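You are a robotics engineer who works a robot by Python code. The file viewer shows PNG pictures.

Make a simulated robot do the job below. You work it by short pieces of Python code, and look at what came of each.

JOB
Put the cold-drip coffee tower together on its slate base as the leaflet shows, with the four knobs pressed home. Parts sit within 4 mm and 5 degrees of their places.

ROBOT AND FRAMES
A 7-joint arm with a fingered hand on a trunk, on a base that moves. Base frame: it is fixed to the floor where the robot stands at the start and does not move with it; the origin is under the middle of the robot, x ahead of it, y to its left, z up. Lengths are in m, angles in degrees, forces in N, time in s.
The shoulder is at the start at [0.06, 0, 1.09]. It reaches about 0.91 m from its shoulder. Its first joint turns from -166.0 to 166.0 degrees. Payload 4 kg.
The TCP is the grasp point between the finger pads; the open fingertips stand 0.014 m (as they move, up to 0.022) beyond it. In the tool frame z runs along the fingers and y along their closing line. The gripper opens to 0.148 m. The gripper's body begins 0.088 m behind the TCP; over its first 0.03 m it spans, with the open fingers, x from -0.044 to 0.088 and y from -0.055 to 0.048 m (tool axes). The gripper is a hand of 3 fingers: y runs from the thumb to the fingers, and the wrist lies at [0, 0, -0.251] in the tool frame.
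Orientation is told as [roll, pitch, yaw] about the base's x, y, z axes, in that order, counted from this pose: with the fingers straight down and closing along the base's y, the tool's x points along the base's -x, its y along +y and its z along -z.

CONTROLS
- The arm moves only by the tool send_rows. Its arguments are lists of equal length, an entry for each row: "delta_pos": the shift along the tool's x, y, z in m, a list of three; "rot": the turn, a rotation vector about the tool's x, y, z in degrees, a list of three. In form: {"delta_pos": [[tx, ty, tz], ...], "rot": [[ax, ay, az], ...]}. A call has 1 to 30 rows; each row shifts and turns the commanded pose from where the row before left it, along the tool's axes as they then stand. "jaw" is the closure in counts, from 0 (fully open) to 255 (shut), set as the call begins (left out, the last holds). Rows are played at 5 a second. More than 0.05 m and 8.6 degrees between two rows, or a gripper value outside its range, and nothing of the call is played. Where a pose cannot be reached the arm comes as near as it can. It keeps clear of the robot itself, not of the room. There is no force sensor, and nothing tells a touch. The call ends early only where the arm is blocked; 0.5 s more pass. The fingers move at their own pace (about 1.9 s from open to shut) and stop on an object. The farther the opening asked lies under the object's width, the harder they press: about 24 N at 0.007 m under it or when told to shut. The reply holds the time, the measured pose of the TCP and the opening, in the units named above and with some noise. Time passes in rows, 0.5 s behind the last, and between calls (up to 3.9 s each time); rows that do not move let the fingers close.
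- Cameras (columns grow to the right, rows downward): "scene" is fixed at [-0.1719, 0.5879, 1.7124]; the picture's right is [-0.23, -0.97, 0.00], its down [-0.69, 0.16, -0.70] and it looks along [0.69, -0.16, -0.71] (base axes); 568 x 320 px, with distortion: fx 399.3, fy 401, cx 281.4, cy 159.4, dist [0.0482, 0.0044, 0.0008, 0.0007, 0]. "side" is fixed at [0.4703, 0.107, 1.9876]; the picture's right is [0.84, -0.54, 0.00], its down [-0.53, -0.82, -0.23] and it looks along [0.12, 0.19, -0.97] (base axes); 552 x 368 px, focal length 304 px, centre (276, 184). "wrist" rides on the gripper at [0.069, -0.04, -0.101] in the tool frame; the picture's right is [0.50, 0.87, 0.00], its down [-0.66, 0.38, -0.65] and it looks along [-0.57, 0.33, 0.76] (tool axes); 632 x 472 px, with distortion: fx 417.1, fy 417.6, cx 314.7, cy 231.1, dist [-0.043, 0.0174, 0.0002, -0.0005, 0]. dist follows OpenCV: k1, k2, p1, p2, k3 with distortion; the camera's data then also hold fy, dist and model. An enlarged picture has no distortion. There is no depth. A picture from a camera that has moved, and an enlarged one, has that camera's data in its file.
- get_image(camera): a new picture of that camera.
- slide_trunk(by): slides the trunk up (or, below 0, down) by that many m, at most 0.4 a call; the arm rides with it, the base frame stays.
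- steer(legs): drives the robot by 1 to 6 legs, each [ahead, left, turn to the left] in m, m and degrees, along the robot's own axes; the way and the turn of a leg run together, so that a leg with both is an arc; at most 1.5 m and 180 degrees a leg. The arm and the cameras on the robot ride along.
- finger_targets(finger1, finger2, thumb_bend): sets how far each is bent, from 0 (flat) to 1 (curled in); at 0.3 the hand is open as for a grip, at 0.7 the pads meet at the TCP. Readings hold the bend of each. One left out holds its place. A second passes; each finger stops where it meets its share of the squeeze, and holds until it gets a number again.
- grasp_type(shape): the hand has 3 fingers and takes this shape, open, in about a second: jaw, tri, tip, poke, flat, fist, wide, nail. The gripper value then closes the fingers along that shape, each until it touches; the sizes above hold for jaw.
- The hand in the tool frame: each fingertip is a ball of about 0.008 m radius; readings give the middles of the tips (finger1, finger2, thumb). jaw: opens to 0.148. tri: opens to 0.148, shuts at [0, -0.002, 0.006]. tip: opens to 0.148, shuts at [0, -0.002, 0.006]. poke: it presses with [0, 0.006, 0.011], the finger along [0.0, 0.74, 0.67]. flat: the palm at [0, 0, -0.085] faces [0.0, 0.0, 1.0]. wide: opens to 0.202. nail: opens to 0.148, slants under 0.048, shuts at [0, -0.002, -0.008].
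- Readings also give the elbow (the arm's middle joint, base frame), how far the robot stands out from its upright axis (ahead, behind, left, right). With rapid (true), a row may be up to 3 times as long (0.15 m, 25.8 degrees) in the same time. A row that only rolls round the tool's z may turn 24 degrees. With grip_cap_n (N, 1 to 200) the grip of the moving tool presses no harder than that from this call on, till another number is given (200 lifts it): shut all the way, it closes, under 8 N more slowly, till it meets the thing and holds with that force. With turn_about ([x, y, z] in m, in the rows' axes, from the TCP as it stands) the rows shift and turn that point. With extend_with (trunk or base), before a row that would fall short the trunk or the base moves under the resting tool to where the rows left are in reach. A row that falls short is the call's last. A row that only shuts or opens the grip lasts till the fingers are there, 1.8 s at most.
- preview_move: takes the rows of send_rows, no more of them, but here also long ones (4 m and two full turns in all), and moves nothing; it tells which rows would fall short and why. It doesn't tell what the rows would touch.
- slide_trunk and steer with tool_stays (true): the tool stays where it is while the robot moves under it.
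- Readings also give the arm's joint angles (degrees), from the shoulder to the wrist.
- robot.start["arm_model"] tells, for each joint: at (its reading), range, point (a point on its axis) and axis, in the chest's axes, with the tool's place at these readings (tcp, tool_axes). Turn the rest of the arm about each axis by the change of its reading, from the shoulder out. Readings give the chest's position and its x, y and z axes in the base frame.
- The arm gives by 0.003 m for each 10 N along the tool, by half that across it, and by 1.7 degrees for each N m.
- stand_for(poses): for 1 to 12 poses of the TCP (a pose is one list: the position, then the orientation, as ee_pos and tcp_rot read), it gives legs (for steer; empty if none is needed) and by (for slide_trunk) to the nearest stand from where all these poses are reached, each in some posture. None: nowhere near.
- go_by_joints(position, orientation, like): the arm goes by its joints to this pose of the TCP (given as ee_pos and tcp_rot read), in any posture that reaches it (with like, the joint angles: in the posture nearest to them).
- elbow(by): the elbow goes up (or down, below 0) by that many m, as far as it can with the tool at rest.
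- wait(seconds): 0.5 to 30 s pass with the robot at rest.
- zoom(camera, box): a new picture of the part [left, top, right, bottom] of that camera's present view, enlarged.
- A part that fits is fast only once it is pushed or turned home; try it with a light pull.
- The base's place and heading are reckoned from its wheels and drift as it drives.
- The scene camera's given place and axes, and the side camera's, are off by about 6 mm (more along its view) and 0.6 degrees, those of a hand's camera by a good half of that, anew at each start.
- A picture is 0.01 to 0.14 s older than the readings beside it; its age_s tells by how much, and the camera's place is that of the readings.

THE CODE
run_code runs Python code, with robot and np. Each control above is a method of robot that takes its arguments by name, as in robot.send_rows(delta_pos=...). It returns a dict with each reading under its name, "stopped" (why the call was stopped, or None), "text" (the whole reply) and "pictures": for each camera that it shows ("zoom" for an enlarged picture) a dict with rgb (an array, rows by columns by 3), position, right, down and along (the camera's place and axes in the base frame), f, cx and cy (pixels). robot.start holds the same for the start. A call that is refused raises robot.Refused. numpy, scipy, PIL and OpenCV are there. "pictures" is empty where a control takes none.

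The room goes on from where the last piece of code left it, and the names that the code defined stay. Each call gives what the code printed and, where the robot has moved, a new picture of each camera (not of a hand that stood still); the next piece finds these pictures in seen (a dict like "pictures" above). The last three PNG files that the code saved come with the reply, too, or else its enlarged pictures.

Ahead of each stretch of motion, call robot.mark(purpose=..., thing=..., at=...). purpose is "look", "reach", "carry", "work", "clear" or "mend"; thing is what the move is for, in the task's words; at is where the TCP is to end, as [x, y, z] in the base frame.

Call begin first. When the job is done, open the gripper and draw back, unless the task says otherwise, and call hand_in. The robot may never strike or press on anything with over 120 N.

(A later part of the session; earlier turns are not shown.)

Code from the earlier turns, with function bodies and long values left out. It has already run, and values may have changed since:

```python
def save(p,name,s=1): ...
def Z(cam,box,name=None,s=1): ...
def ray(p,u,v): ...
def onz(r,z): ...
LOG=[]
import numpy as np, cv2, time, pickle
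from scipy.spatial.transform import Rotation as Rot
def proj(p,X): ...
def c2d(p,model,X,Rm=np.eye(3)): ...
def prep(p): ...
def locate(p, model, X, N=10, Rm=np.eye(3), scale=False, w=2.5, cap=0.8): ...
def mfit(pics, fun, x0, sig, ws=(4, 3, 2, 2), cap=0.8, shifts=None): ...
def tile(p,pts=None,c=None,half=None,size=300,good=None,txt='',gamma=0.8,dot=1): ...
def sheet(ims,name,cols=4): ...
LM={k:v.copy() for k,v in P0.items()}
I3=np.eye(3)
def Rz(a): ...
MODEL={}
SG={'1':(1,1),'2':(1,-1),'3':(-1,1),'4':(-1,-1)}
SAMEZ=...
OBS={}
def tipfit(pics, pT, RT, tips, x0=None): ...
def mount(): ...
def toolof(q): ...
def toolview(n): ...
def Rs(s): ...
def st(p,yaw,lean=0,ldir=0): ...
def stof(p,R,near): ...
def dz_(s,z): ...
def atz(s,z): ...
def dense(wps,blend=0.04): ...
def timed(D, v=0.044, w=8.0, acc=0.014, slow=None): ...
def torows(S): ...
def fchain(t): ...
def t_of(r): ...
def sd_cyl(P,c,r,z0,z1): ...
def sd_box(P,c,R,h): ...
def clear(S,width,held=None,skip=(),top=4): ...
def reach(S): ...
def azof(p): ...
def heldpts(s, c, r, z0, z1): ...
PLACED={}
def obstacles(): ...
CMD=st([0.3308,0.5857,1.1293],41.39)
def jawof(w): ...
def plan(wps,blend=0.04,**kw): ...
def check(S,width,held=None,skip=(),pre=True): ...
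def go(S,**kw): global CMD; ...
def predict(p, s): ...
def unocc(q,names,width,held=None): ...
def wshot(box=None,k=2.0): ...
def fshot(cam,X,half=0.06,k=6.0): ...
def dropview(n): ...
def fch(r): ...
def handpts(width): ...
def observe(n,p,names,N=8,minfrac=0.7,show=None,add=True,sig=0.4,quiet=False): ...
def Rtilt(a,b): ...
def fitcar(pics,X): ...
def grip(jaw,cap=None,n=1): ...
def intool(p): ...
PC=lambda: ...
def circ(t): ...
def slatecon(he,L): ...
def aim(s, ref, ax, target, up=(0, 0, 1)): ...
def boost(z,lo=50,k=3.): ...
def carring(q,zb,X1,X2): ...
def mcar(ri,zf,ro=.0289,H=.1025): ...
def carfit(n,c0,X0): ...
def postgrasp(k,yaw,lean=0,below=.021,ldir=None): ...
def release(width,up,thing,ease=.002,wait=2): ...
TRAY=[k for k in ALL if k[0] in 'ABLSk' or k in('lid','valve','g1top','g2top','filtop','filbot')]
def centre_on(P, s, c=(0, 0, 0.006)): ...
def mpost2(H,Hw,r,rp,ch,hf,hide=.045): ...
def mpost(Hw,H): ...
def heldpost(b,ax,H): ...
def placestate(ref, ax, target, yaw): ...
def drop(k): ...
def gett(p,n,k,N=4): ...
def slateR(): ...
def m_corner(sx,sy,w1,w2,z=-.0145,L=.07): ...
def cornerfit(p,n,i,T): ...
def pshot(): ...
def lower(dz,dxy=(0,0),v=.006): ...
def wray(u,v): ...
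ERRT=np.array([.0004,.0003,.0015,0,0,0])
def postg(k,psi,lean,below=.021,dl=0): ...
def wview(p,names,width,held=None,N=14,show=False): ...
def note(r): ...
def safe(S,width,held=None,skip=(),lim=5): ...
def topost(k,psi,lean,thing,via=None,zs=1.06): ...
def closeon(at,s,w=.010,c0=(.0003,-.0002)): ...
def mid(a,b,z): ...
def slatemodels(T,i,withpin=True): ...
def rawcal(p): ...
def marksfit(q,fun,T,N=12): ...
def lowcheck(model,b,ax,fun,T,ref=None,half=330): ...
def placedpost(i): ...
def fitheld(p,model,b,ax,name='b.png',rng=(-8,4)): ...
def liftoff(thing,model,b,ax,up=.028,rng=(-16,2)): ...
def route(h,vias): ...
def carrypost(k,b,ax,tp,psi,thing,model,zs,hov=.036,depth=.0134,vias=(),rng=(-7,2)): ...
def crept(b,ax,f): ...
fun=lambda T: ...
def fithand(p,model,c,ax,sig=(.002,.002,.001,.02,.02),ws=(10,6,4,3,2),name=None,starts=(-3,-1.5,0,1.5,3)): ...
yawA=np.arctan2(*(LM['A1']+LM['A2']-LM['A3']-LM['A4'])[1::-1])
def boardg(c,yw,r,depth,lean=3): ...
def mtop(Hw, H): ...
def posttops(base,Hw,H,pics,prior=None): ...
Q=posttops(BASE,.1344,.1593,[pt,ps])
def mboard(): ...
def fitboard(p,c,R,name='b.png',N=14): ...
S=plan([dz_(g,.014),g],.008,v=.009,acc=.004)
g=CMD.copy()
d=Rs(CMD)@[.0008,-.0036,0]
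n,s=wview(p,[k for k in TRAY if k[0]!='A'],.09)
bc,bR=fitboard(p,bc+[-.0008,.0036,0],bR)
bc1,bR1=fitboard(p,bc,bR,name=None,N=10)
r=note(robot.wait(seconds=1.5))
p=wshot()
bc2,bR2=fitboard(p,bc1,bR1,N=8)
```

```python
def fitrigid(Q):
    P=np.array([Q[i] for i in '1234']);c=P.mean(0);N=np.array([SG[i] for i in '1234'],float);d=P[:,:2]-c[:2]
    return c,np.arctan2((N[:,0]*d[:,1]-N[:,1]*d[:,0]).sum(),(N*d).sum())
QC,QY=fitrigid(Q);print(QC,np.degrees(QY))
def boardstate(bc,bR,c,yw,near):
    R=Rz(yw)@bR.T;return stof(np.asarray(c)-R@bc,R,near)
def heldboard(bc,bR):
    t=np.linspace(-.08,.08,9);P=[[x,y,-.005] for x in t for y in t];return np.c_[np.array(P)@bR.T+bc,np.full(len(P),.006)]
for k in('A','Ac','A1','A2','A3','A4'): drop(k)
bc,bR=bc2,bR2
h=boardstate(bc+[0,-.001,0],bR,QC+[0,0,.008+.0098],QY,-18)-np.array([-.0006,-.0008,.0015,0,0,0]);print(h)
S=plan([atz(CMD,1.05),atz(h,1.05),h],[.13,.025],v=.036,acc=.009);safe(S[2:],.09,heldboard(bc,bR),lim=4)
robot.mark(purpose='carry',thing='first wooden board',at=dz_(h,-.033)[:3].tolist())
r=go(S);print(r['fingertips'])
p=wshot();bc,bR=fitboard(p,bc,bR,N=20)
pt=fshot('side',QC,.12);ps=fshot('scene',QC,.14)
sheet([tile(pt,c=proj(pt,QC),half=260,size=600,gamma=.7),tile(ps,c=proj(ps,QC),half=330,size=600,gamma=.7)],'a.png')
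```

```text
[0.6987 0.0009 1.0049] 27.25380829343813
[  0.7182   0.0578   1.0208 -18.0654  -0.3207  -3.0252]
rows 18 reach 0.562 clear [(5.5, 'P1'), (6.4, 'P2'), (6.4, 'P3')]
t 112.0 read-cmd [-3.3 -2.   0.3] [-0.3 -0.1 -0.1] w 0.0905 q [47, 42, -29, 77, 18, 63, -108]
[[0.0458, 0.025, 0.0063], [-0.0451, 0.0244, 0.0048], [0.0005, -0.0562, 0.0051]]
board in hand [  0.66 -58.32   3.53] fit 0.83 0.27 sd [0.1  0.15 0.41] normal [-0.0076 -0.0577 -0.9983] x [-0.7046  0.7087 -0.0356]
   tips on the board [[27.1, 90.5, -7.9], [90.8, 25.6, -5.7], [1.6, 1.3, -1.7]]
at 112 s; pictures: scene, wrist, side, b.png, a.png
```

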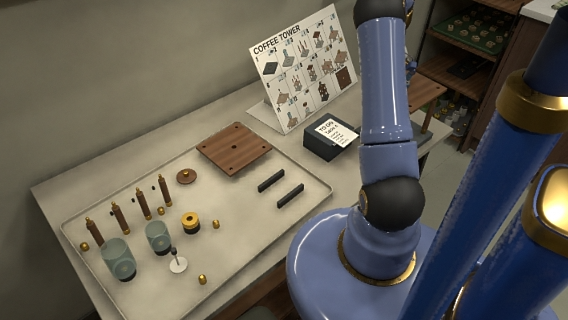

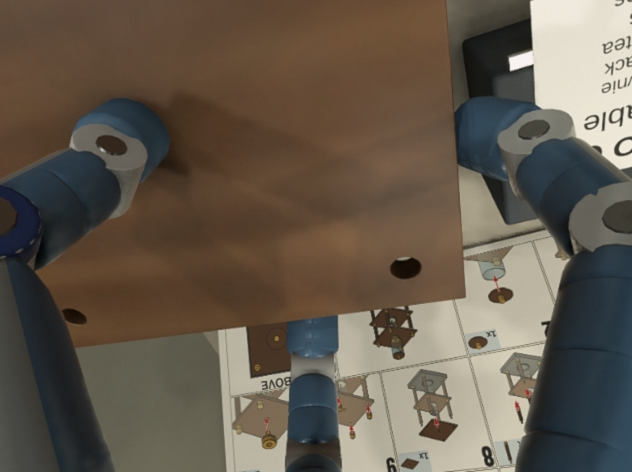

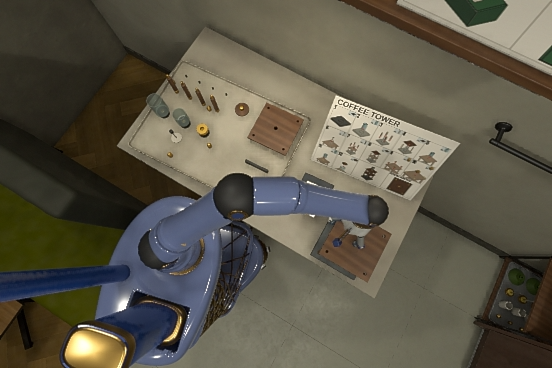

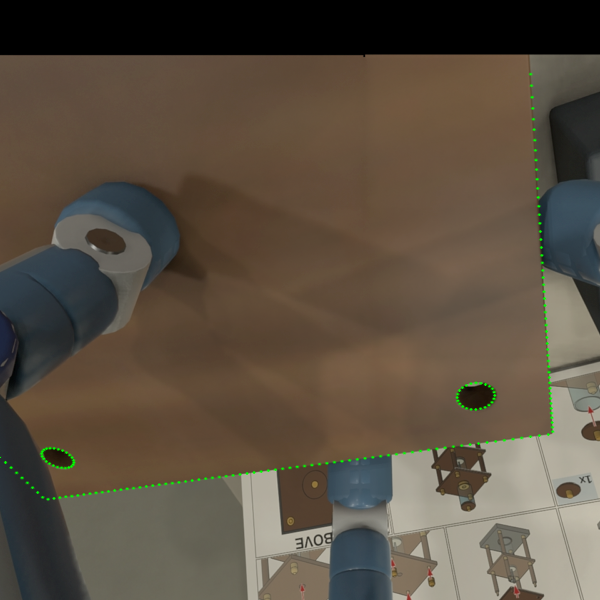

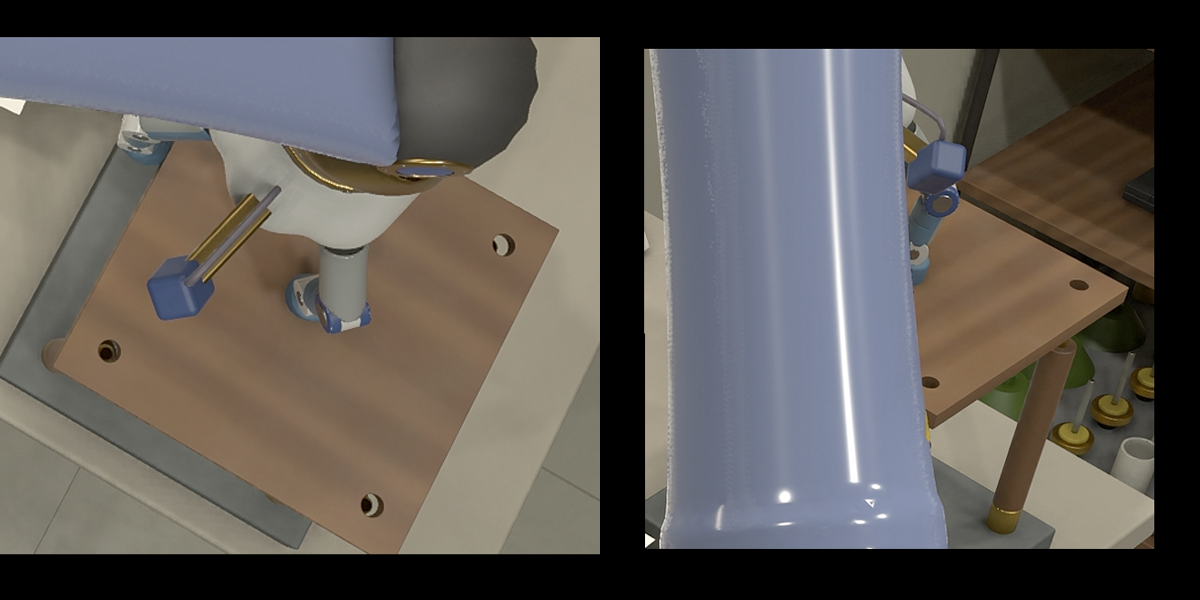

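```python
def mboardF(holes='234'):
    w=.0846;s_=.0657
    return [('hole',SG[i][0]*s_,SG[i][1]*s_,0,.0049,24) for i in holes]+[('line',(-w,-w,0),(w,-w,0),40),('line',(-w,w,0),(-w,-w,0),40),('line',(w,-w,0),(w,-.03,0),12),('line',(-w,w,0),(0,w,0),20)]
def boardworld(p,pt,ps,bc,bR,Q,name='a.png'):
    q=rawcal(p);pT,RT=toolof(q);c0=pT+RT@bc;R0_=RT@bR;prep(pt);prep(ps);m=mboardF()
    rr=locate(pt,m,c0,N=8,Rm=R0_);c1=onz(ray(pt,*rr['uv']),c0[2])
    f=lambda x:[(m,x[:3],Rot.from_rotvec(x[3:]).as_matrix()@R0_)]
    x,sd,fr,rms=mfit([pt,ps],f,[*c1,0,0,0],[.002,.002,.001,.003,.003,.004],(3,2,1.5,1.5));R=f(x)[0][2]
    print('centre',x[:3],'wrist est',((x[:3]-c0)*1e3).round(2),'rot',np.degrees(x[3:]).round(2),'fit',round(fr,2),round(rms,2),'euler',Rot.from_matrix(R).as_euler('xyz',degrees=True).round(2))
    for i in '1234': print('  hole',i,'underside - pin tip',((x[:3]+R@[SG[i][0]*.0657,SG[i][1]*.0657,-.0098]-Q[i])*1e3).round(2))
    ims=[]
    for q_,hs in((pt,'234'),(ps,'34')):
        a=c2d(q_,*f(x)[0])[0]
        for i in hs: ims.append(tile(q_,a,c=proj(q_,x[:3]+R@[SG[i][0]*.0657,SG[i][1]*.0657,0]),half=45,size=220,gamma=.7))
    sheet(ims,name,5);return x[:3],R,stof(pT,RT,CMD[3])
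cw,Rw,s=boardworld(p,pt,ps,bc,bR,Q)
```

```text
centre [0.6981 0.001  1.0208] wrist est [ 1.04 -2.17  0.36] rot [-0.12 -0.22 -0.19] fit 0.6 0.34 euler [-0.15 -0.47 26.9 ]
  hole 1 underside - pin tip [-0.31 -0.25  6.48]
  hole 2 underside - pin tip [-0.78 -0.89  6.77]
  hole 3 underside - pin tip [-0.07  0.63  5.42]
  hole 4 underside - pin tip [-0.62  0.88  5.62]
at 112 s; pictures: a.png
```

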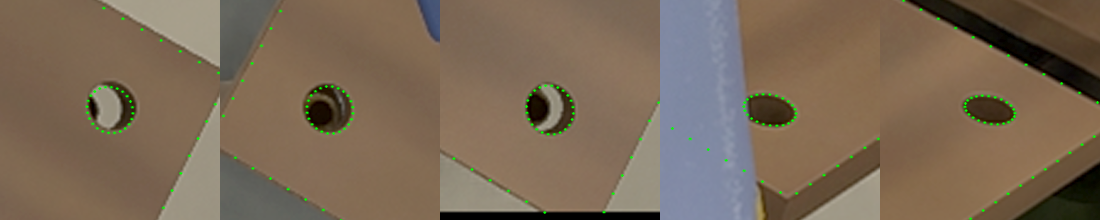

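```python
def moveboard(cw,dxy,dyaw,dz):
    g=CMD.copy();g[:3]=cw+Rz(np.radians(dyaw))@(CMD[:3]-cw)+[dxy[0],dxy[1],0];g[3]+=dyaw
    return go(plan([dz_(g,-.002),dz_(g,-dz)],.001,v=.004,acc=.002))
r=moveboard(cw,(.0003,-.0001),.3,.010);print(r['fingertips'])
p=wshot();bc,bR=fitboard(p,bc,bR,N=10,name=None)
pt=fshot('side',QC,.125);ps=fshot('scene',QC,.14)
cw,Rw,s=boardworld(p,pt,ps,bc,bR,Q)
```

```text
t 112.9 read-cmd [-2.4 -1.3  1.4] [-0.6 -0.1 -0.1] w 0.0904 q [47, 43, -29, 78, 19, 61, -108]
[[0.0458, 0.025, 0.0063], [-0.0451, 0.0244, 0.0048], [0.0005, -0.0562, 0.0051]]
board in hand [  0.66 -58.33   3.53] fit 0.82 0.24 sd [0.09 0.15 0.38] normal [-0.0077 -0.058  -0.9983] x [-0.7045  0.7088 -0.0357]
   tips on the board [[27.2, 90.5, -7.9], [90.8, 25.6, -5.7], [1.6, 1.3, -1.7]]
centre [0.698  0.0004 1.011 ] wrist est [-0.01 -0.83  0.11] rot [-0.14 -0.26 -0.12] fit 0.61 0.33 euler [-0.02 -0.52 26.9 ]
  hole 1 underside - pin tip [-0.4  -0.85 -3.12]
  hole 2 underside - pin tip [-0.87 -1.49 -3.12]
  hole 3 underside - pin tip [-0.16  0.03 -4.3 ]
  hole 4 underside - pin tip [-0.72  0.29 -4.39]
at 113 s; pictures: scene, wrist, side, a.png
```

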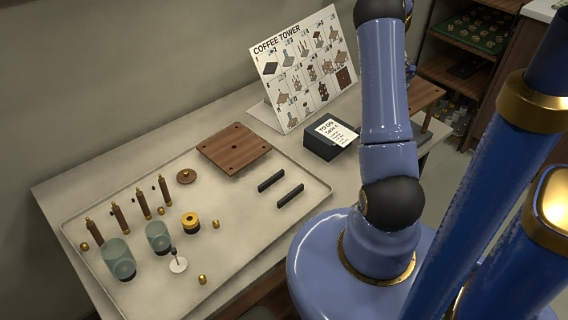

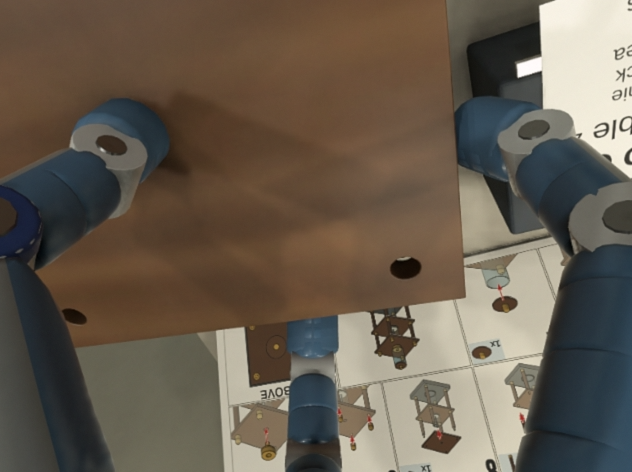

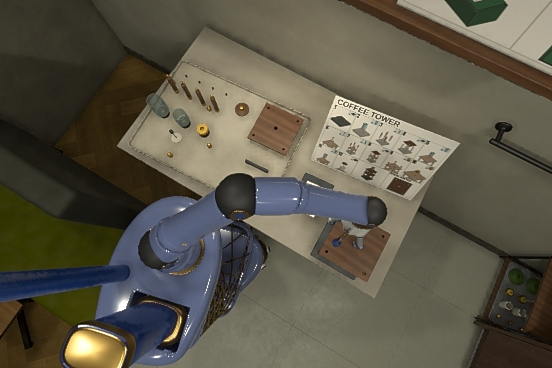

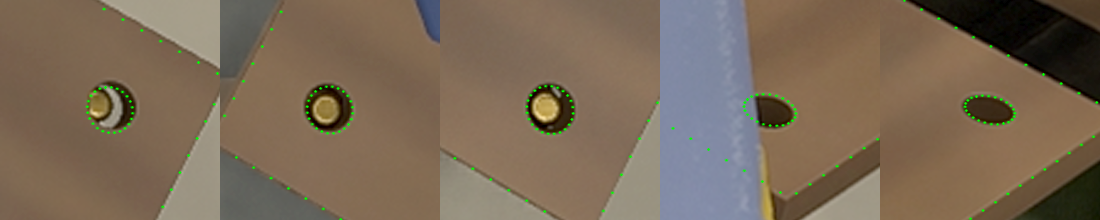

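```python
r=moveboard(cw,(.0005,.0005),.2,.0218);print(r['fingertips'])
p=wshot();bc,bR=fitboard(p,bc,bR,N=10,name=None)
pt=fshot('side',QC,.125);ps=fshot('scene',QC-[0,0,.02],.14)
cw,Rw,s=boardworld(p,pt,ps,bc,bR,Q)
```

```text
t 114.6 read-cmd [-3.4 -2.2  1.2] [-0.1 -0.1  0. ] w 0.0902 q [47, 45, -28, 79, 19, 59, -109]
[[0.0458, 0.025, 0.0063], [-0.0451, 0.0244, 0.0048], [0.0005, -0.0562, 0.0051]]
board in hand [  0.81 -58.43   3.29] fit 0.8 0.29 sd [0.11 0.16 0.39] normal [-0.0089 -0.0515 -0.9986] x [-0.7041  0.7095 -0.0304]
   tips on the board [[27.4, 90.5, -7.7], [91.0, 25.5, -5.4], [1.7, 1.3, -1.9]]
centre [0.6987 0.0006 0.9904] wrist est [ 1.35 -1.06  0.1 ] rot [-0.03 -0.02  0.05] fit 0.56 0.3 euler [ 0.03 -0.01 27.55]
  hole 1 underside - pin tip [ -0.86  -0.38 -24.19]
  hole 2 underside - pin tip [  0.    -0.32 -24.32]
  hole 3 underside - pin tip [  0.06  -0.84 -24.2 ]
  hole 4 underside - pin tip [  0.85   0.11 -24.42]
at 115 s; pictures: scene, wrist, side, a.png
```

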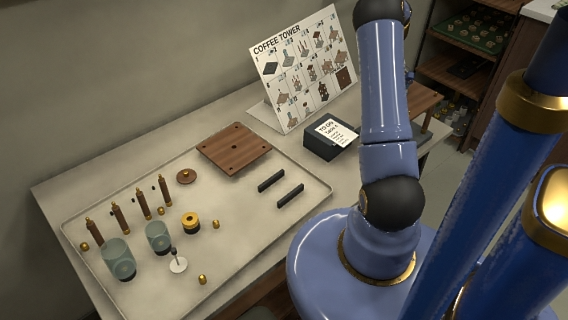

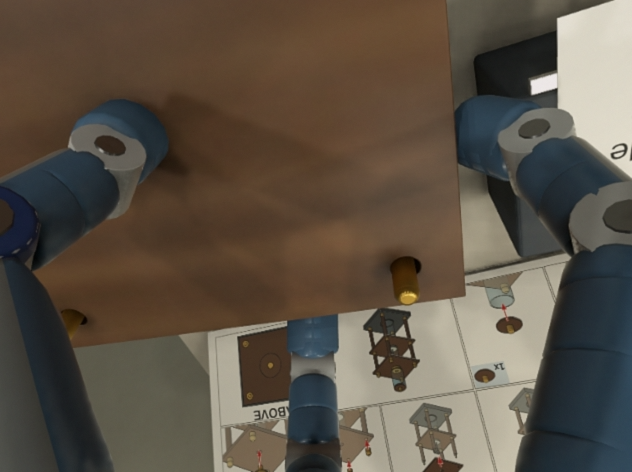

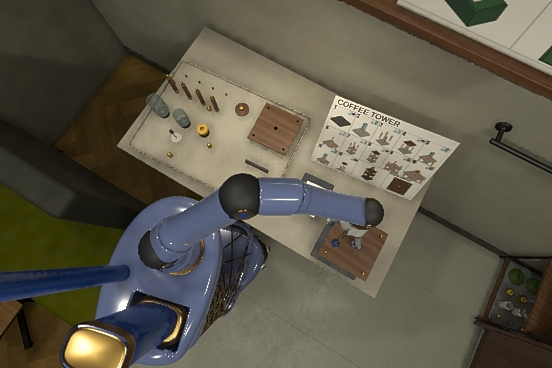

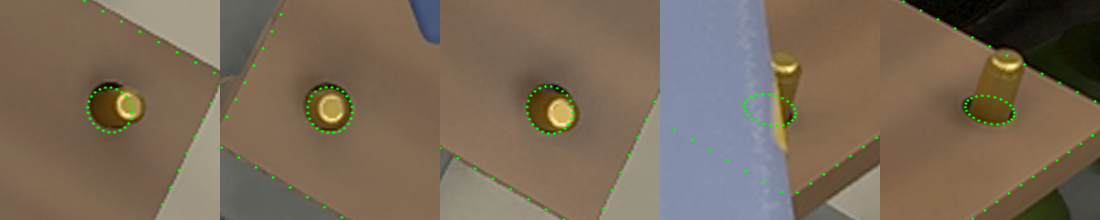

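```python
r=release(.100,.04,'first wooden board',ease=0,wait=3);print(r['fingertips'])
p=wshot();save(p,'b.png',.5)
PLACED['board1']=[('b',cw-[0,0,.005],Rz(QY),np.array([.085,.085,.0052]))]
B1C=cw.copy()
for psi in range(-120,31,15):
    g=st(LM['g1top']-[0,0,.010],azof(LM['g1top'])+psi);print(psi,[(a,b_) for a,b_,_,_ in clear(timed(dense([dz_(g,.05),g])),.075,skip=['g1','h1','tray'],top=2)],end='; ')
pickle.dump({k:globals()[k] for k in('LM','VIEW','OBS','HE','FR','CMD','Q','PLACED','GONE')},open('state.pkl','wb'))
```

```text
t 117.3 read-cmd [-1.4 -0.1  1.7] [-0.2 -0.  -0. ] w 0.1002 q [47, 42, -28, 77, 17, 64, -108]
[[0.0504, 0.0293, 0.0062], [-0.0502, 0.029, 0.0058], [-0.0003, -0.0575, 0.006]]
-120 [(5.1, 'fil'), (13.8, 'g2')]; -105 [(3.0, 'g2'), (11.4, 'fil')]; -90 [(0.4, 'g2'), (22.8, 'fil')]; -75 [(7.4, 'g2'), (34.3, 'S3')]; -60 [(20.6, 'g2'), (33.9, 'valve')]; -45 [(29.2, 'valve'), (30.4, 'fil')]; -30 [(18.2, 'fil'), (28.2, 'valve')]; -15 [(8.1, 'fil'), (28.6, 'g2')]; 0 [(5.1, 'fil'), (13.8, 'g2')]; 15 [(3.0, 'g2'), (11.4, 'fil')]; 30 [(0.4, 'g2'), (22.8, 'fil')];
at 117 s; pictures: scene, wrist, side, b.png
```

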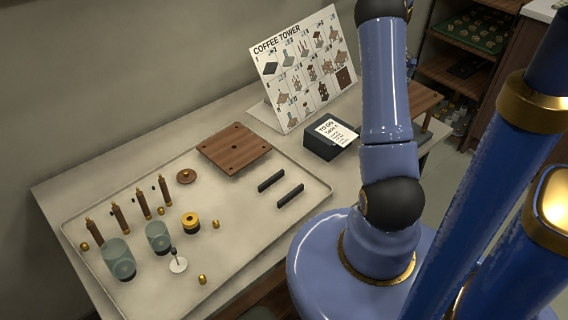

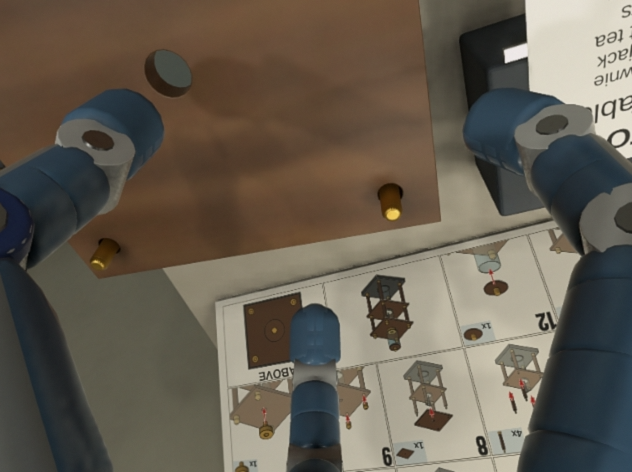

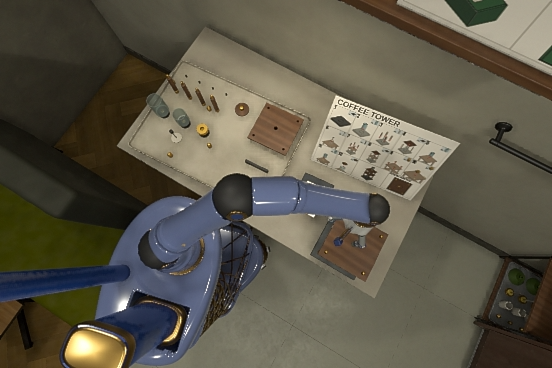

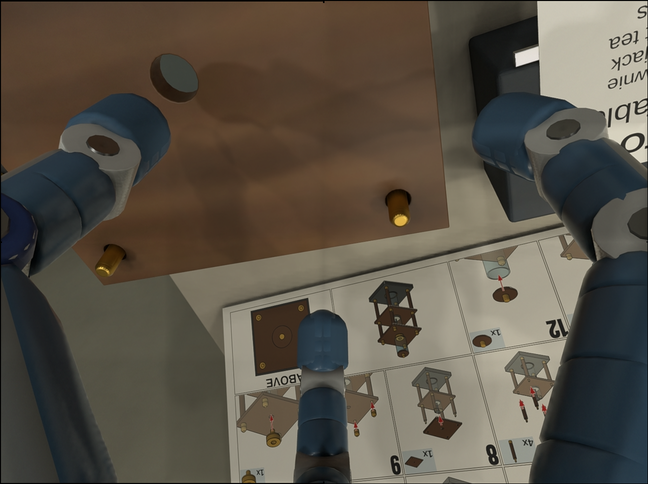

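```python
g=st(LM['g1top']-[0,0,.010],azof(LM['g1top'])-45)-ERRT;h=dz_(g,.04)
S=plan([atz(CMD,1.045),atz(h,1.01),h],[.015,.055]);safe(S,.085)
robot.mark(purpose='reach',thing='small glass',at=g[:3].tolist())
r=go(S,jaw=jawof(.075))
p=wshot();n,s=wview(p,TRAY,.075)
MG1=[('ring',.0259,0,'all',60),('side',.0259,-.0597,-.03,10),('ring',.0259,-.0597,'front',30)]
c,ax=fithand(p,MG1,Rs(s).T@(LM['g1top']-s[:3]),Rs(s).T@[0,0,1],sig=(.001,.001,.0005,.002,.002),ws=(5,3,2),name='b.png',starts=(0,));print('vs map',(s[:3]+Rs(s)@c-LM['g1top'])*1e3)
pt=fshot('side',QC,.13);ps=fshot('scene',QC-[0,0,.03],.15);prep(pt);prep(ps)
def mpin2(h): return [('ring',.0024,0,'all',12),('side',.0039,-h+.001,-.004,8),('ring',.0039,-h+.0005,'front',6)]
def towertop(pics,c0,yw,Q,h,tag):
    w=.0846;k=[(w,w,0),(-w,w,0),(-w,-w,0),(w,-w,0)];m=[('line',k[j],k[(j+1)%4],40) for j in range(4)]+[('hole',0,0,0,.0079,30)]
    x,sd,fr,rms=mfit(pics,lambda x:[(m,x[:3],Rot.from_rotvec(x[3:]).as_matrix()@Rz(yw))],[*c0,0,0,0],[.001,.001,.001,.003,.003,.005],(3,2,1.5));print('board',x[:3],np.degrees(x[3:]),round(fr,2),round(rms,2))
    LM[tag+'c']=x[:3].copy();MODEL[tag+'c']=[('ring',.0079,0,'all',30)];ims=[]
    for i in '1234':
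        y,sd,fr,rms=mfit(pics,lambda y:[(mpin2(h),y,I3)],Q[i],[.001,.001,.0003],(2,1.5,1.5));print(i,((y-Q[i])*1e3).round(2),round(fr,2),end='; ');LM[tag+i]=y;MODEL[tag+i]=mpin2(h)
    for nm,q_ in zip(('side','scene'),pics):
        observe(nm,q_,[tag+i for i in 'c1234'],N=0,minfrac=.5,quiet=True,show=ims)
    SAMEZ.append([tag+i for i in '1234']);sheet(ims,'a.png',5);return x[:3],yw+x[5]
B1C,B1Y=towertop([pt,ps],cw,QY,Q,.0145,'T')
```

```text
rows 22 reach 0.563 clear [(22.1, 'board1'), (24.1, 'g1'), (32.3, 'P1')]
t 122.2 read-cmd [-0.6 -0.1  1.6] [-0.3 -0.1 -0.1] w 0.0731 q [-27, 41, -5, 90, 5, 47, -48]
w32 ['S1', 'S1b', 'S2b', 'S3', 'S3b', 'g1top'] of 18 max px 0.7 true-cmd [-0.   1.1  2.2] [-0.13  0.01 -0.11]
in hand [-0.11 -1.07 30.54] axis [ 0.0006 -0.0016 -1.    ] fit 1.0 0.2
vs map [-0.0885 -0.0988  0.1887]
board [0.6991 0.0004 0.9899] [-0.179  -0.3065  0.2063] 0.75 0.38
1 [-0.18 -0.14 -0.06] 0.66; 2 [-0.57  0.18 -0.05] 0.76; 3 [-0.53  0.33 -0.01] 0.63; 4 [-0.78 -0.17 -0.06] 0.37;
at 122 s; pictures: scene, wrist, side, b.png, a.png
```

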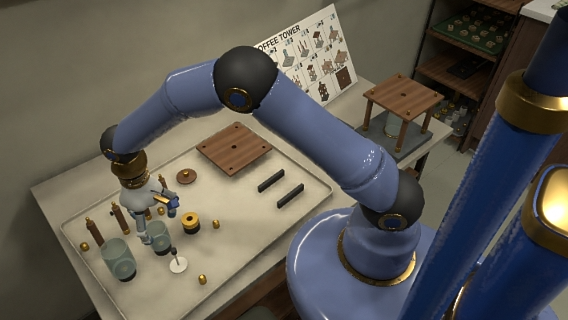

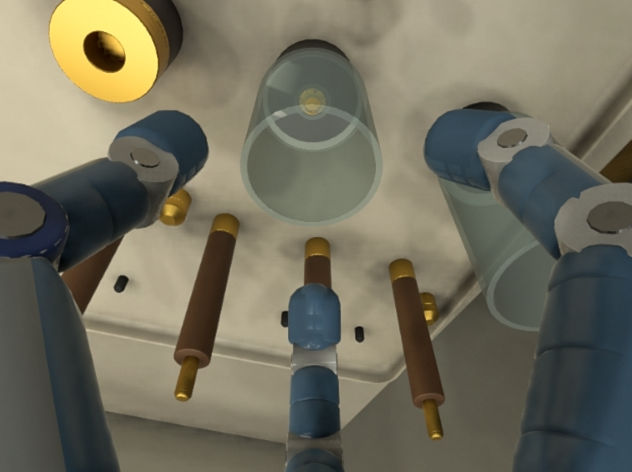

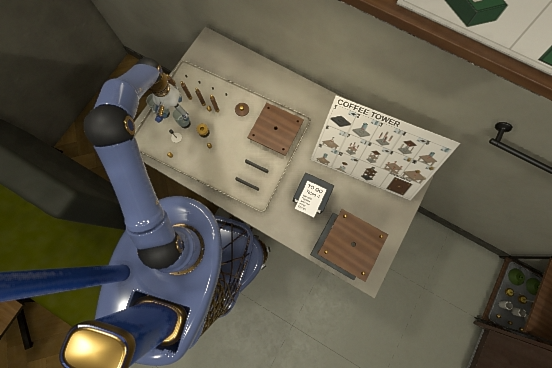

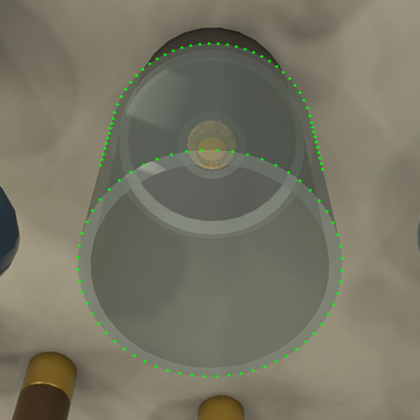

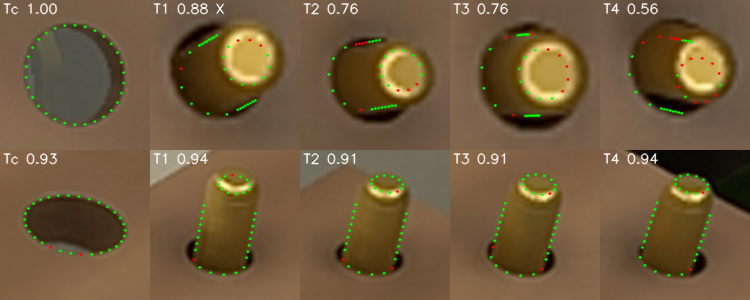

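```python
for i in '1234':
    if ('side','T'+i) in OBS: o=OBS[('side','T'+i)];OBS[('side','T'+i)]=(o[0],o[1],o[2]*3)
g=centre_on(LM['g1top']-[0,0,.016],s)
r=go(plan([dz_(g,.02),g],.012,v=.02,acc=.007))
r=go(np.array([CMD]*5),jaw=jawof(.045));print(r['fingertips'],circ(r['fingertips']))
robot.mark(purpose='carry',thing='small glass',at=dz_(CMD,.04)[:3].tolist())
r=go(plan([dz_(CMD,.04)],v=.014,acc=.005));print(circ(r['fingertips']))
for k in('g1','g1top'): drop(k)
p=wshot();c,ax=fithand(p,MG1,[0,0,-.0105],[0,0,-1],name='b.png',ws=(12,8,5,3,2))
q=rawcal(p);pT,RT=toolof(q);X=pT+RT@c;ps=fshot('scene',X-[0,0,.05],.06)
sheet([tile(ps,c=proj(ps,X-[0,0,.055]),half=110,size=500,gamma=.7),tile(q,c=proj(q,X-[0,0,.06]),half=150,size=500,gamma=.7)],'a.png')
```

```text
t 123.4 read-cmd [1.1 0.7 1.5] [-0.3  0.  -0.1] w 0.0731 q [-26, 45, -4, 91, 5, 43, -48]
t 125.3 read-cmd [1.1 0.6 1.6] [-0.3  0.   0. ] w 0.0485 q [-26, 45, -4, 91, 5, 43, -48]
[[0.027, 0.0161, 0.0047], [-0.0272, 0.0161, 0.005], [-0.0005, -0.0294, 0.0046]] (array([-0.1 ,  1.42]), np.float64(30.82))
t 126.7 read-cmd [-0.3 -0.6  2.6] [-0.3  0.   0. ] w 0.0486 q [-27, 41, -6, 91, 5, 47, -49]
(array([-0.1 ,  1.42]), np.float64(30.82))
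in hand [  0.73   0.85 -11.35] axis [ 0.002  -0.0008 -1.    ] fit 0.94 0.26
at 127 s; pictures: scene, wrist, side, b.png, a.png
```

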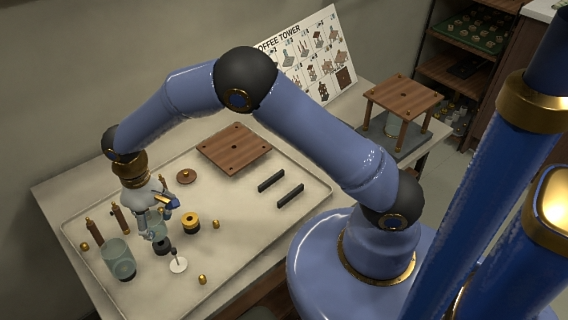

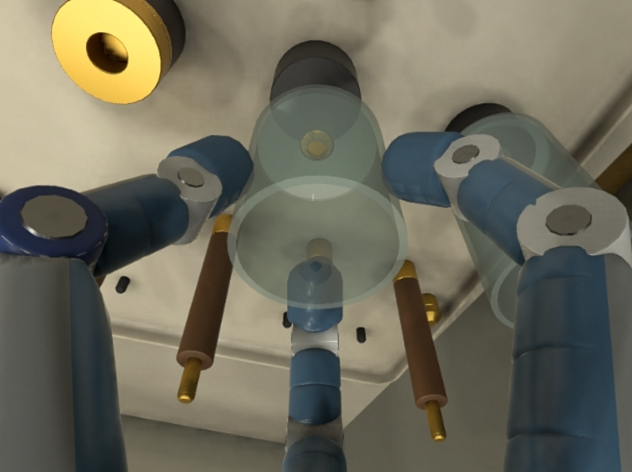

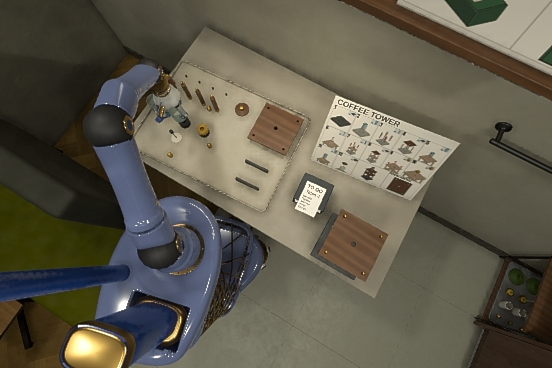

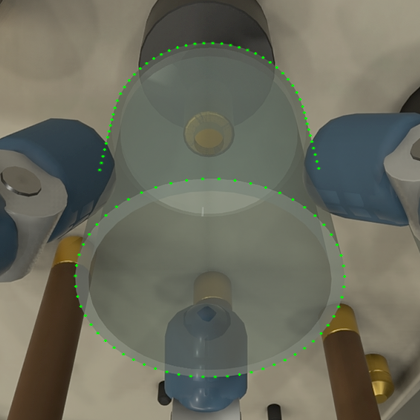

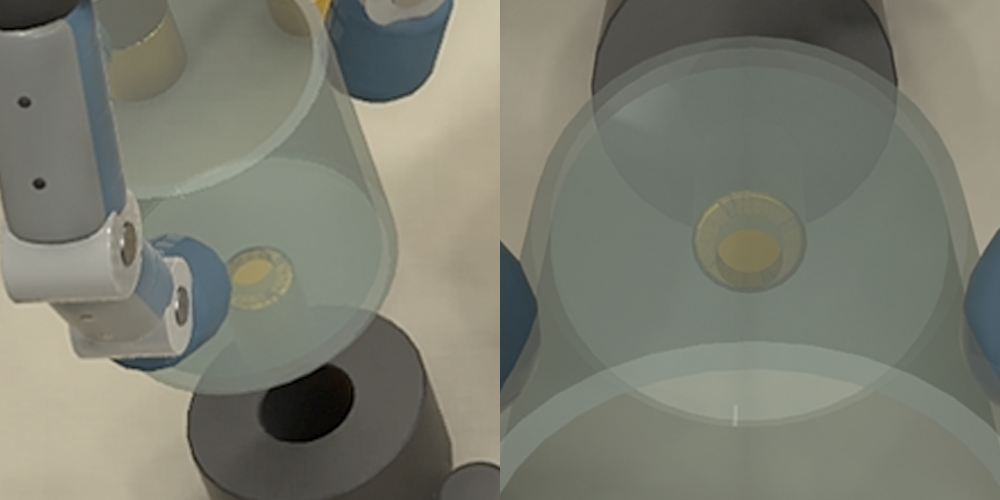

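```python
axw=RT@ax;Bq=X-axw*.0597
def stretch(im): 
    im=im.astype(float);lo,hi=np.percentile(im,3),np.percentile(im,97);return np.clip((im-lo)/(hi-lo)*255,0,255).astype(np.uint8)
z=rawcal(Z('wrist',[270,75,362,165]));ims=[]
for q_,hf in((ps,55),(z,190)):
    a=np.array([proj(q_,Bq-axw*t) for t in np.arange(0,.0301,.005)])
    c_=proj(q_,Bq-axw*.012);im=stretch(tile(q_,c=c_,half=hf,size=500,gamma=1))
    for u in a: v=(u-(c_-hf))*500/(2*hf);cv2.circle(im,(int(v[0]),int(v[1])),2,(255,0,0),-1)
    ims.append(im)
sheet(ims,'a.png')
```

```text
at 127 s; pictures: a.png
```

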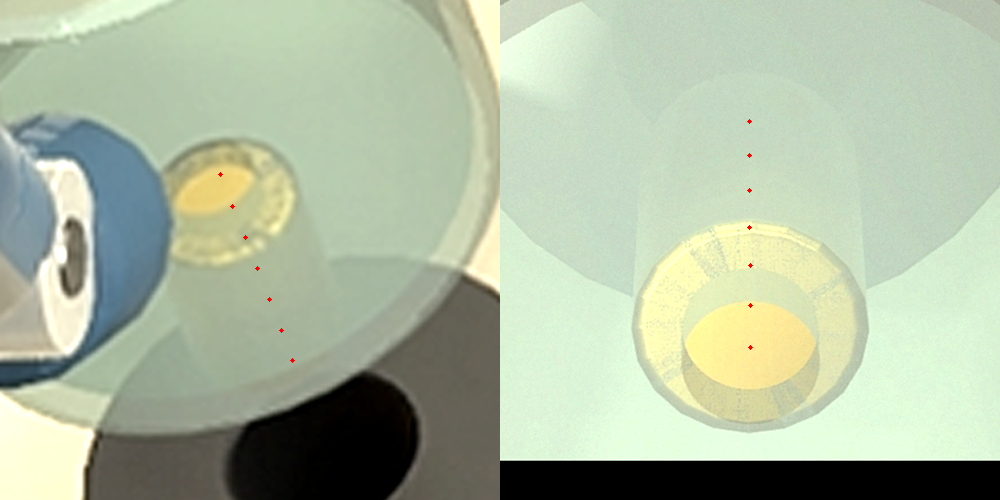

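```python
def heldcyl(c,ax,r,L,r2=None,L2=0):
    e1=np.cross([0,1,0],ax);e1/=np.linalg.norm(e1);e2=np.cross(ax,e1)
    P=[[*(c-ax*t+(r-.003)*(np.cos(a)*e1+np.sin(a)*e2)),.003] for a in np.radians(np.arange(0,360,20)) for t in np.linspace(.003,L-.003,4)]
    if r2:P+=[[*(c-ax*t),r2] for t in np.linspace(L,L+L2-r2*.5,4)]
    return np.array(P)
def carryto(h,zs,held,width,thing,drop_,vias=(),lim=4,b0=None,b1=.03):
    z1=max(zs,h[2]+.02)
    S=plan([atz(CMD,zs)]+route(h,vias)+[atz(h,z1),h],[b0 or zs-CMD[2]-.002]+[.1]*len(vias)+[min(b1,z1-h[2])])
    safe(S[1:],width,held,lim=lim);robot.mark(purpose='carry',thing=thing,at=dz_(h,-drop_)[:3].tolist());return go(S)
ERRS=np.array([-.0008,-.001,.0015,0,0,0])
tip=c-ax*.083;h=placestate(tip,ax,LM['Tc']+[0,0,.007],azof(QC)-45)-ERRS
r=carryto(h,1.105,heldcyl(c,ax,.026,.0625,.0066,.0205),.046,'small glass',.027,lim=2);print(circ(r['fingertips']))
def topmodels(T,tag,i,skip=''):
    c_=T-(LM[tag+i]-LM[tag+'c']);w=.0846;k=[(w,w,0),(-w,w,0),(-w,-w,0),(w,-w,0)]
    ms=[([('line',k[j],k[(j+1)%4],50) for j in range(4)],c_,Rz(BY[tag]))]
    for j in 'c1234':
        if j not in skip: ms.append((MODEL[tag+j],T+LM[tag+j]-LM[tag+i],I3))
    return ms
BY={'T':B1Y}
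fun=lambda T:topmodels(T,'T','c')
c,ax,s,T2,B=lowcheck(MG1,c,ax,fun,LM['Tc'],ref=-.083,half=420)
```

```text
rows 23 reach 0.590 clear [(1.4, 'board1'), (25.6, 'h1'), (37.0, 'fil')]
Traceback (most recent call last):
  File "code89", line 13, in <module>
    r=carryto(h,1.105,heldcyl(c,ax,.026,.0625,.0066,.0205),.046,'small glass',.027,lim=2);print(circ(r['fingertips']))
  File "code89", line 10, in carryto
    safe(S[1:],width,held,lim=lim);robot.mark(purpose='carry',thing=thing,at=dz_(h,-drop_)[:3].tolist());return go(S)
    ~~~~^^^^^^^^^^^^^^^^^^^^^^^^^^
  File "code60", line 18, in safe
    print('rows',len(S)-1,'reach %.3f'%R.max(),'clear',[(a,b) for a,b,_,_ in c]);assert c[0][0]>lim and R.max()<.662
                                                                                        ^^^^^^^^^^^^^^^^^^^^^^^^^^^^
AssertionError
at 127 s; pictures: none, as the robot has not moved
```

```python
h=placestate(tip,ax,LM['Tc']+[0,0,.008],azof(QC)-45)-ERRS
r=carryto(h,1.105,heldcyl(c,ax,.026,.0625,.0066,.0205),.046,'small glass',.028,lim=1);print(circ(r['fingertips']))
def topmodels(T,tag,i,skip=''):
    c_=T-(LM[tag+i]-LM[tag+'c']);w=.0846;k=[(w,w,0),(-w,w,0),(-w,-w,0),(w,-w,0)]
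    ms=[([('line',k[j],k[(j+1)%4],50) for j in range(4)],c_,Rz(BY[tag]))]
    for j in 'c1234':
        if j not in skip: ms.append((MODEL[tag+j],T+LM[tag+j]-LM[tag+i],I3))
    return ms
BY={'T':B1Y}
def lowcheck(model,b,ax,fun,T,ref=None,half=330,ws=(8,6,4,3,2),starts=(-3,-1.5,0,1.5,3),h2=60,N=12):
    global PL
    p=PL=wshot();b,ax=fithand(p,model,b,ax,sig=(.002,.002,.001,.02,.02),ws=ws,starts=starts)
    q=rawcal(p);T2=marksfit(q,fun,T,N);s=stof(*toolof(q),CMD[3])
    B=s[:3]+Rs(s)@b;Bt=B if ref is None else B+Rs(s)@ax*ref
    print('part-target',((Bt-T2)*1e3).round(2),'axis',np.degrees(Rs(s)@ax)[:2].round(2))
    Rp=Rtilt(*(Rs(s)@ax)[:2]);a=np.concatenate([c2d(q,*m)[0] for m in fun(T2)]+[c2d(q,model,B,Rp)[0]])
    sheet([tile(q,a,c=proj(q,T2)+[0,half*.4],half=half,size=500,gamma=.6),tile(q,a,c=proj(q,T2),half=h2,size=500,gamma=.6)],'a.png')
    return b,ax,s,T2,Bt
fun=lambda T:topmodels(T,'T','c')
c,ax,s,T2,B=lowcheck(MG1,c,ax,fun,LM['Tc'],ref=-.083,half=420,ws=(12,8,5,3,2),h2=90)
```

```text
rows 23 reach 0.590 clear [(2.4, 'board1'), (25.6, 'h1'), (37.0, 'fil')]
t 132.1 read-cmd [-1.7 -0.5  0.2] [-0.1  0.  -0. ] w 0.0486 q [49, 46, -42, 68, 30, 75, -62]
(array([-0.1 ,  1.42]), np.float64(30.82))
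in hand [  0.25   1.31 -11.51] axis [-0.0024 -0.0012 -1.    ] fit 0.93 0.23
marks 0.33 0.35 shift [ 0.52 -0.49  0.43] sd [0.14 0.07 0.16]
part-target [0.29 0.16 6.97] axis [-0.12 -0.17]
at 132 s; pictures: scene, wrist, side, a.png
```

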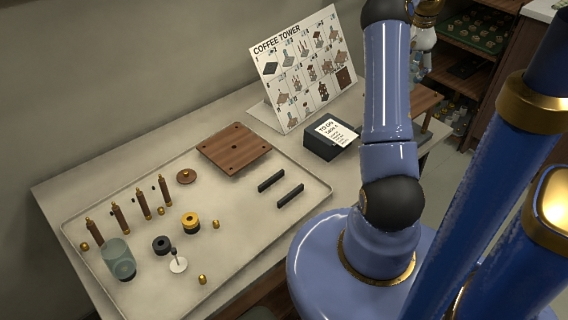

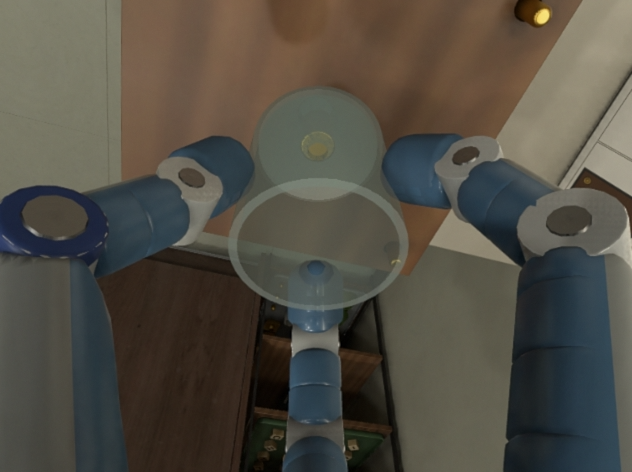

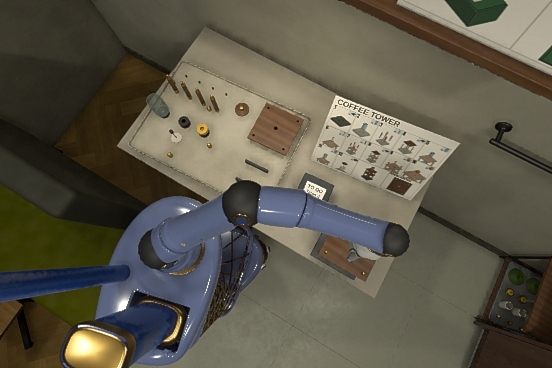

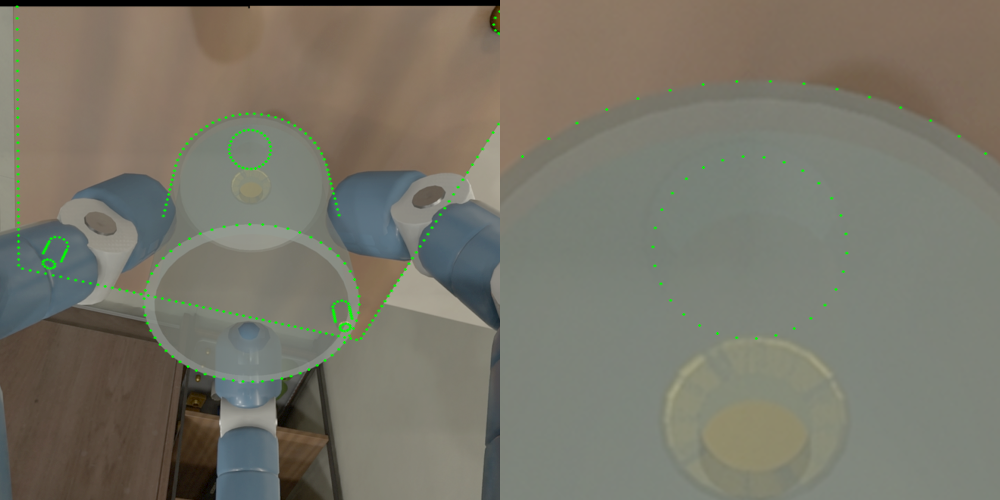

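```python
r=lower(.028,(-.0002,-.0001),v=.007)
c2,ax2,s,T2,B=lowcheck(MG1,c,ax,fun,LM['Tc'],ref=-.0625,half=420,h2=200)
```

```text
t 133.7 read-cmd [-1.8 -0.8  1.5] [-0.1  0.1 -0.1] w 0.0486 q [49, 47, -41, 71, 31, 72, -63]
in hand [  0.39   1.5  -11.55] axis [-0.0018  0.0001 -1.    ] fit 0.94 0.25
marks 0.37 0.47 shift [ 0.3   0.33 -0.07] sd [0.08 0.04 0.09]
part-target [-0.26 -0.28  0.39] axis [-0.09 -0.16]
at 134 s; pictures: scene, wrist, side, a.png
```

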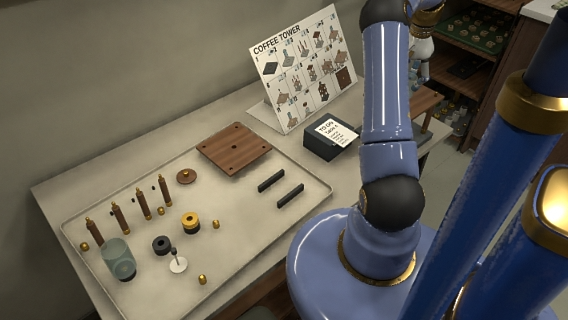

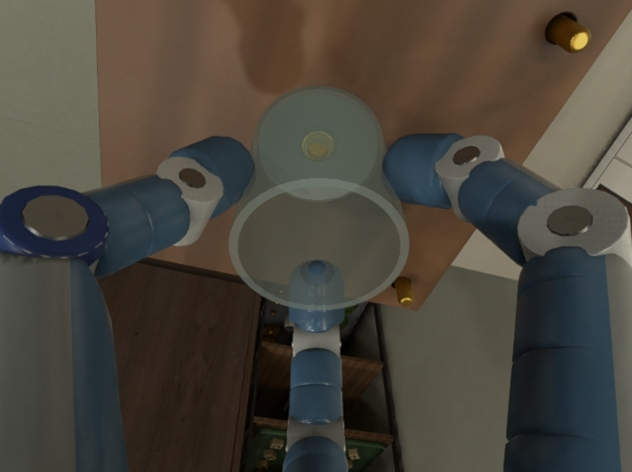

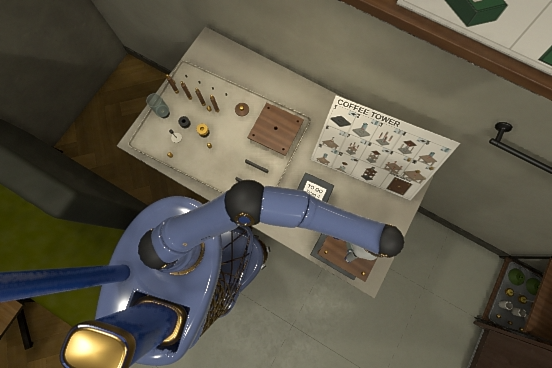

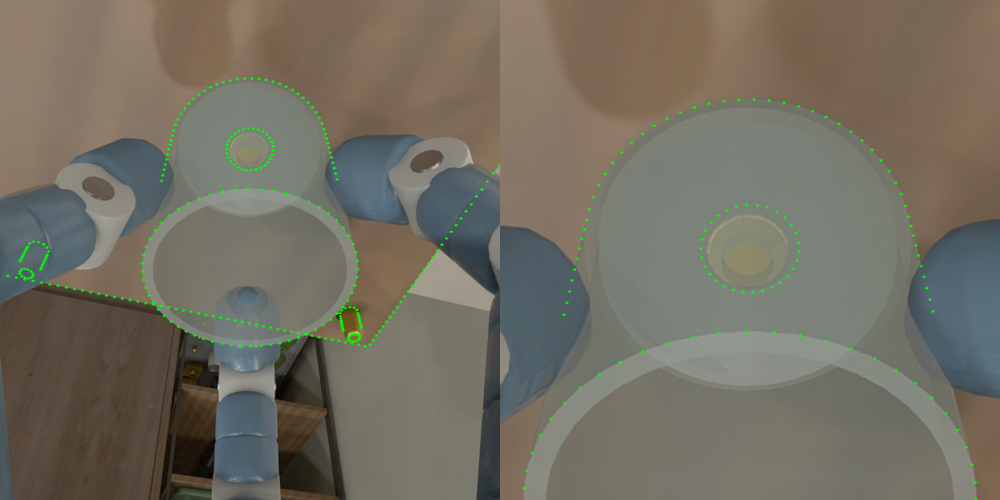

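```python
r=release(.075,.04,'small glass',ease=-.0005)
p=wshot();q=rawcal(p);T2=marksfit(q,fun,LM['Tc'])
x,sd,fr,rms=mfit([q],lambda x:[(MG1,x[:3],Rtilt(*x[3:]))],[*(T2+[0,0,.0625]),0,0],[.002,.002,.002,.01,.01],(6,4,3,2));print('glass rim - hole',(x[:3]-T2)*1e3,np.degrees(x[3:]),fr)
LM['G1']=LM['Tc']+x[:3]-T2;MODEL['G1']=[('ring',.0259,0,'all',60)]
PLACED['glass1']=[('c',LM['G1'].copy(),.026,.99,LM['G1'][2])]
g=st(LM['filtop']-[0,0,.0065-.006],azof(LM['filtop'])-45)-ERRT;h=dz_(g,.03)
S=plan([atz(h,1.05),h],.11);safe(S,.06)
robot.mark(purpose='reach',thing='filter',at=g[:3].tolist())
r=go(S,jaw=jawof(.04))
p=wshot();n,s=wview(p,TRAY,.04)
MF=[('ring',.0064,0,'back',14),('side',.0068,-.0135,-.001,8),('ring',.0068,-.0139,'front',14),('ring',.0217,-.0682,'all',50)]
c,ax=fithand(p,MF,Rs(s).T@(LM['filtop']-s[:3]),Rs(s).T@[0,0,1],sig=(.001,.001,.0005,.002,.002),ws=(5,3,2),name='b.png',starts=(0,));print('vs map',(s[:3]+Rs(s)@c-LM['filtop'])*1e3,LM['filtop'],LM['S1b'])
```

```text
t 136.3 read-cmd [-0.4 -1.3  1.1] [-0.1  0.1 -0.1] w 0.0743 q [50, 45, -42, 67, 29, 77, -61]
marks 0.4 0.44 shift [-0.49  0.15  0.63] sd [0.1  0.05 0.12]
glass rim - hole [-0.0538 -0.2643 63.0237] [0.0688 0.0192] 1.0
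rows 23 reach 0.590 clear [(9.8, 'glass1'), (28.8, 'fil'), (45.2, 'g2')]
t 141.5 read-cmd [0.1 0.  1.9] [-0.4  0.1 -0.1] w 0.0397 q [-30, 35, -3, 105, 3, 38, -47]
w33 ['S2b', 'S3b', 'k3', 'g2top', 'filtop', 'filbot'] of 17 max px 0.5 true-cmd [1.2 0.4 2.2] [-0.29 -0.05  0.02]
in hand [ 1.2  -0.18 29.26] axis [ 0.0011  0.0003 -1.    ] fit 0.95 0.38
vs map [-0.3445 -0.5357  0.7855] [0.3794 0.7178 0.8975] [0.4799 0.9016 0.8236]
at 141 s; pictures: scene, wrist, side, b.png
```

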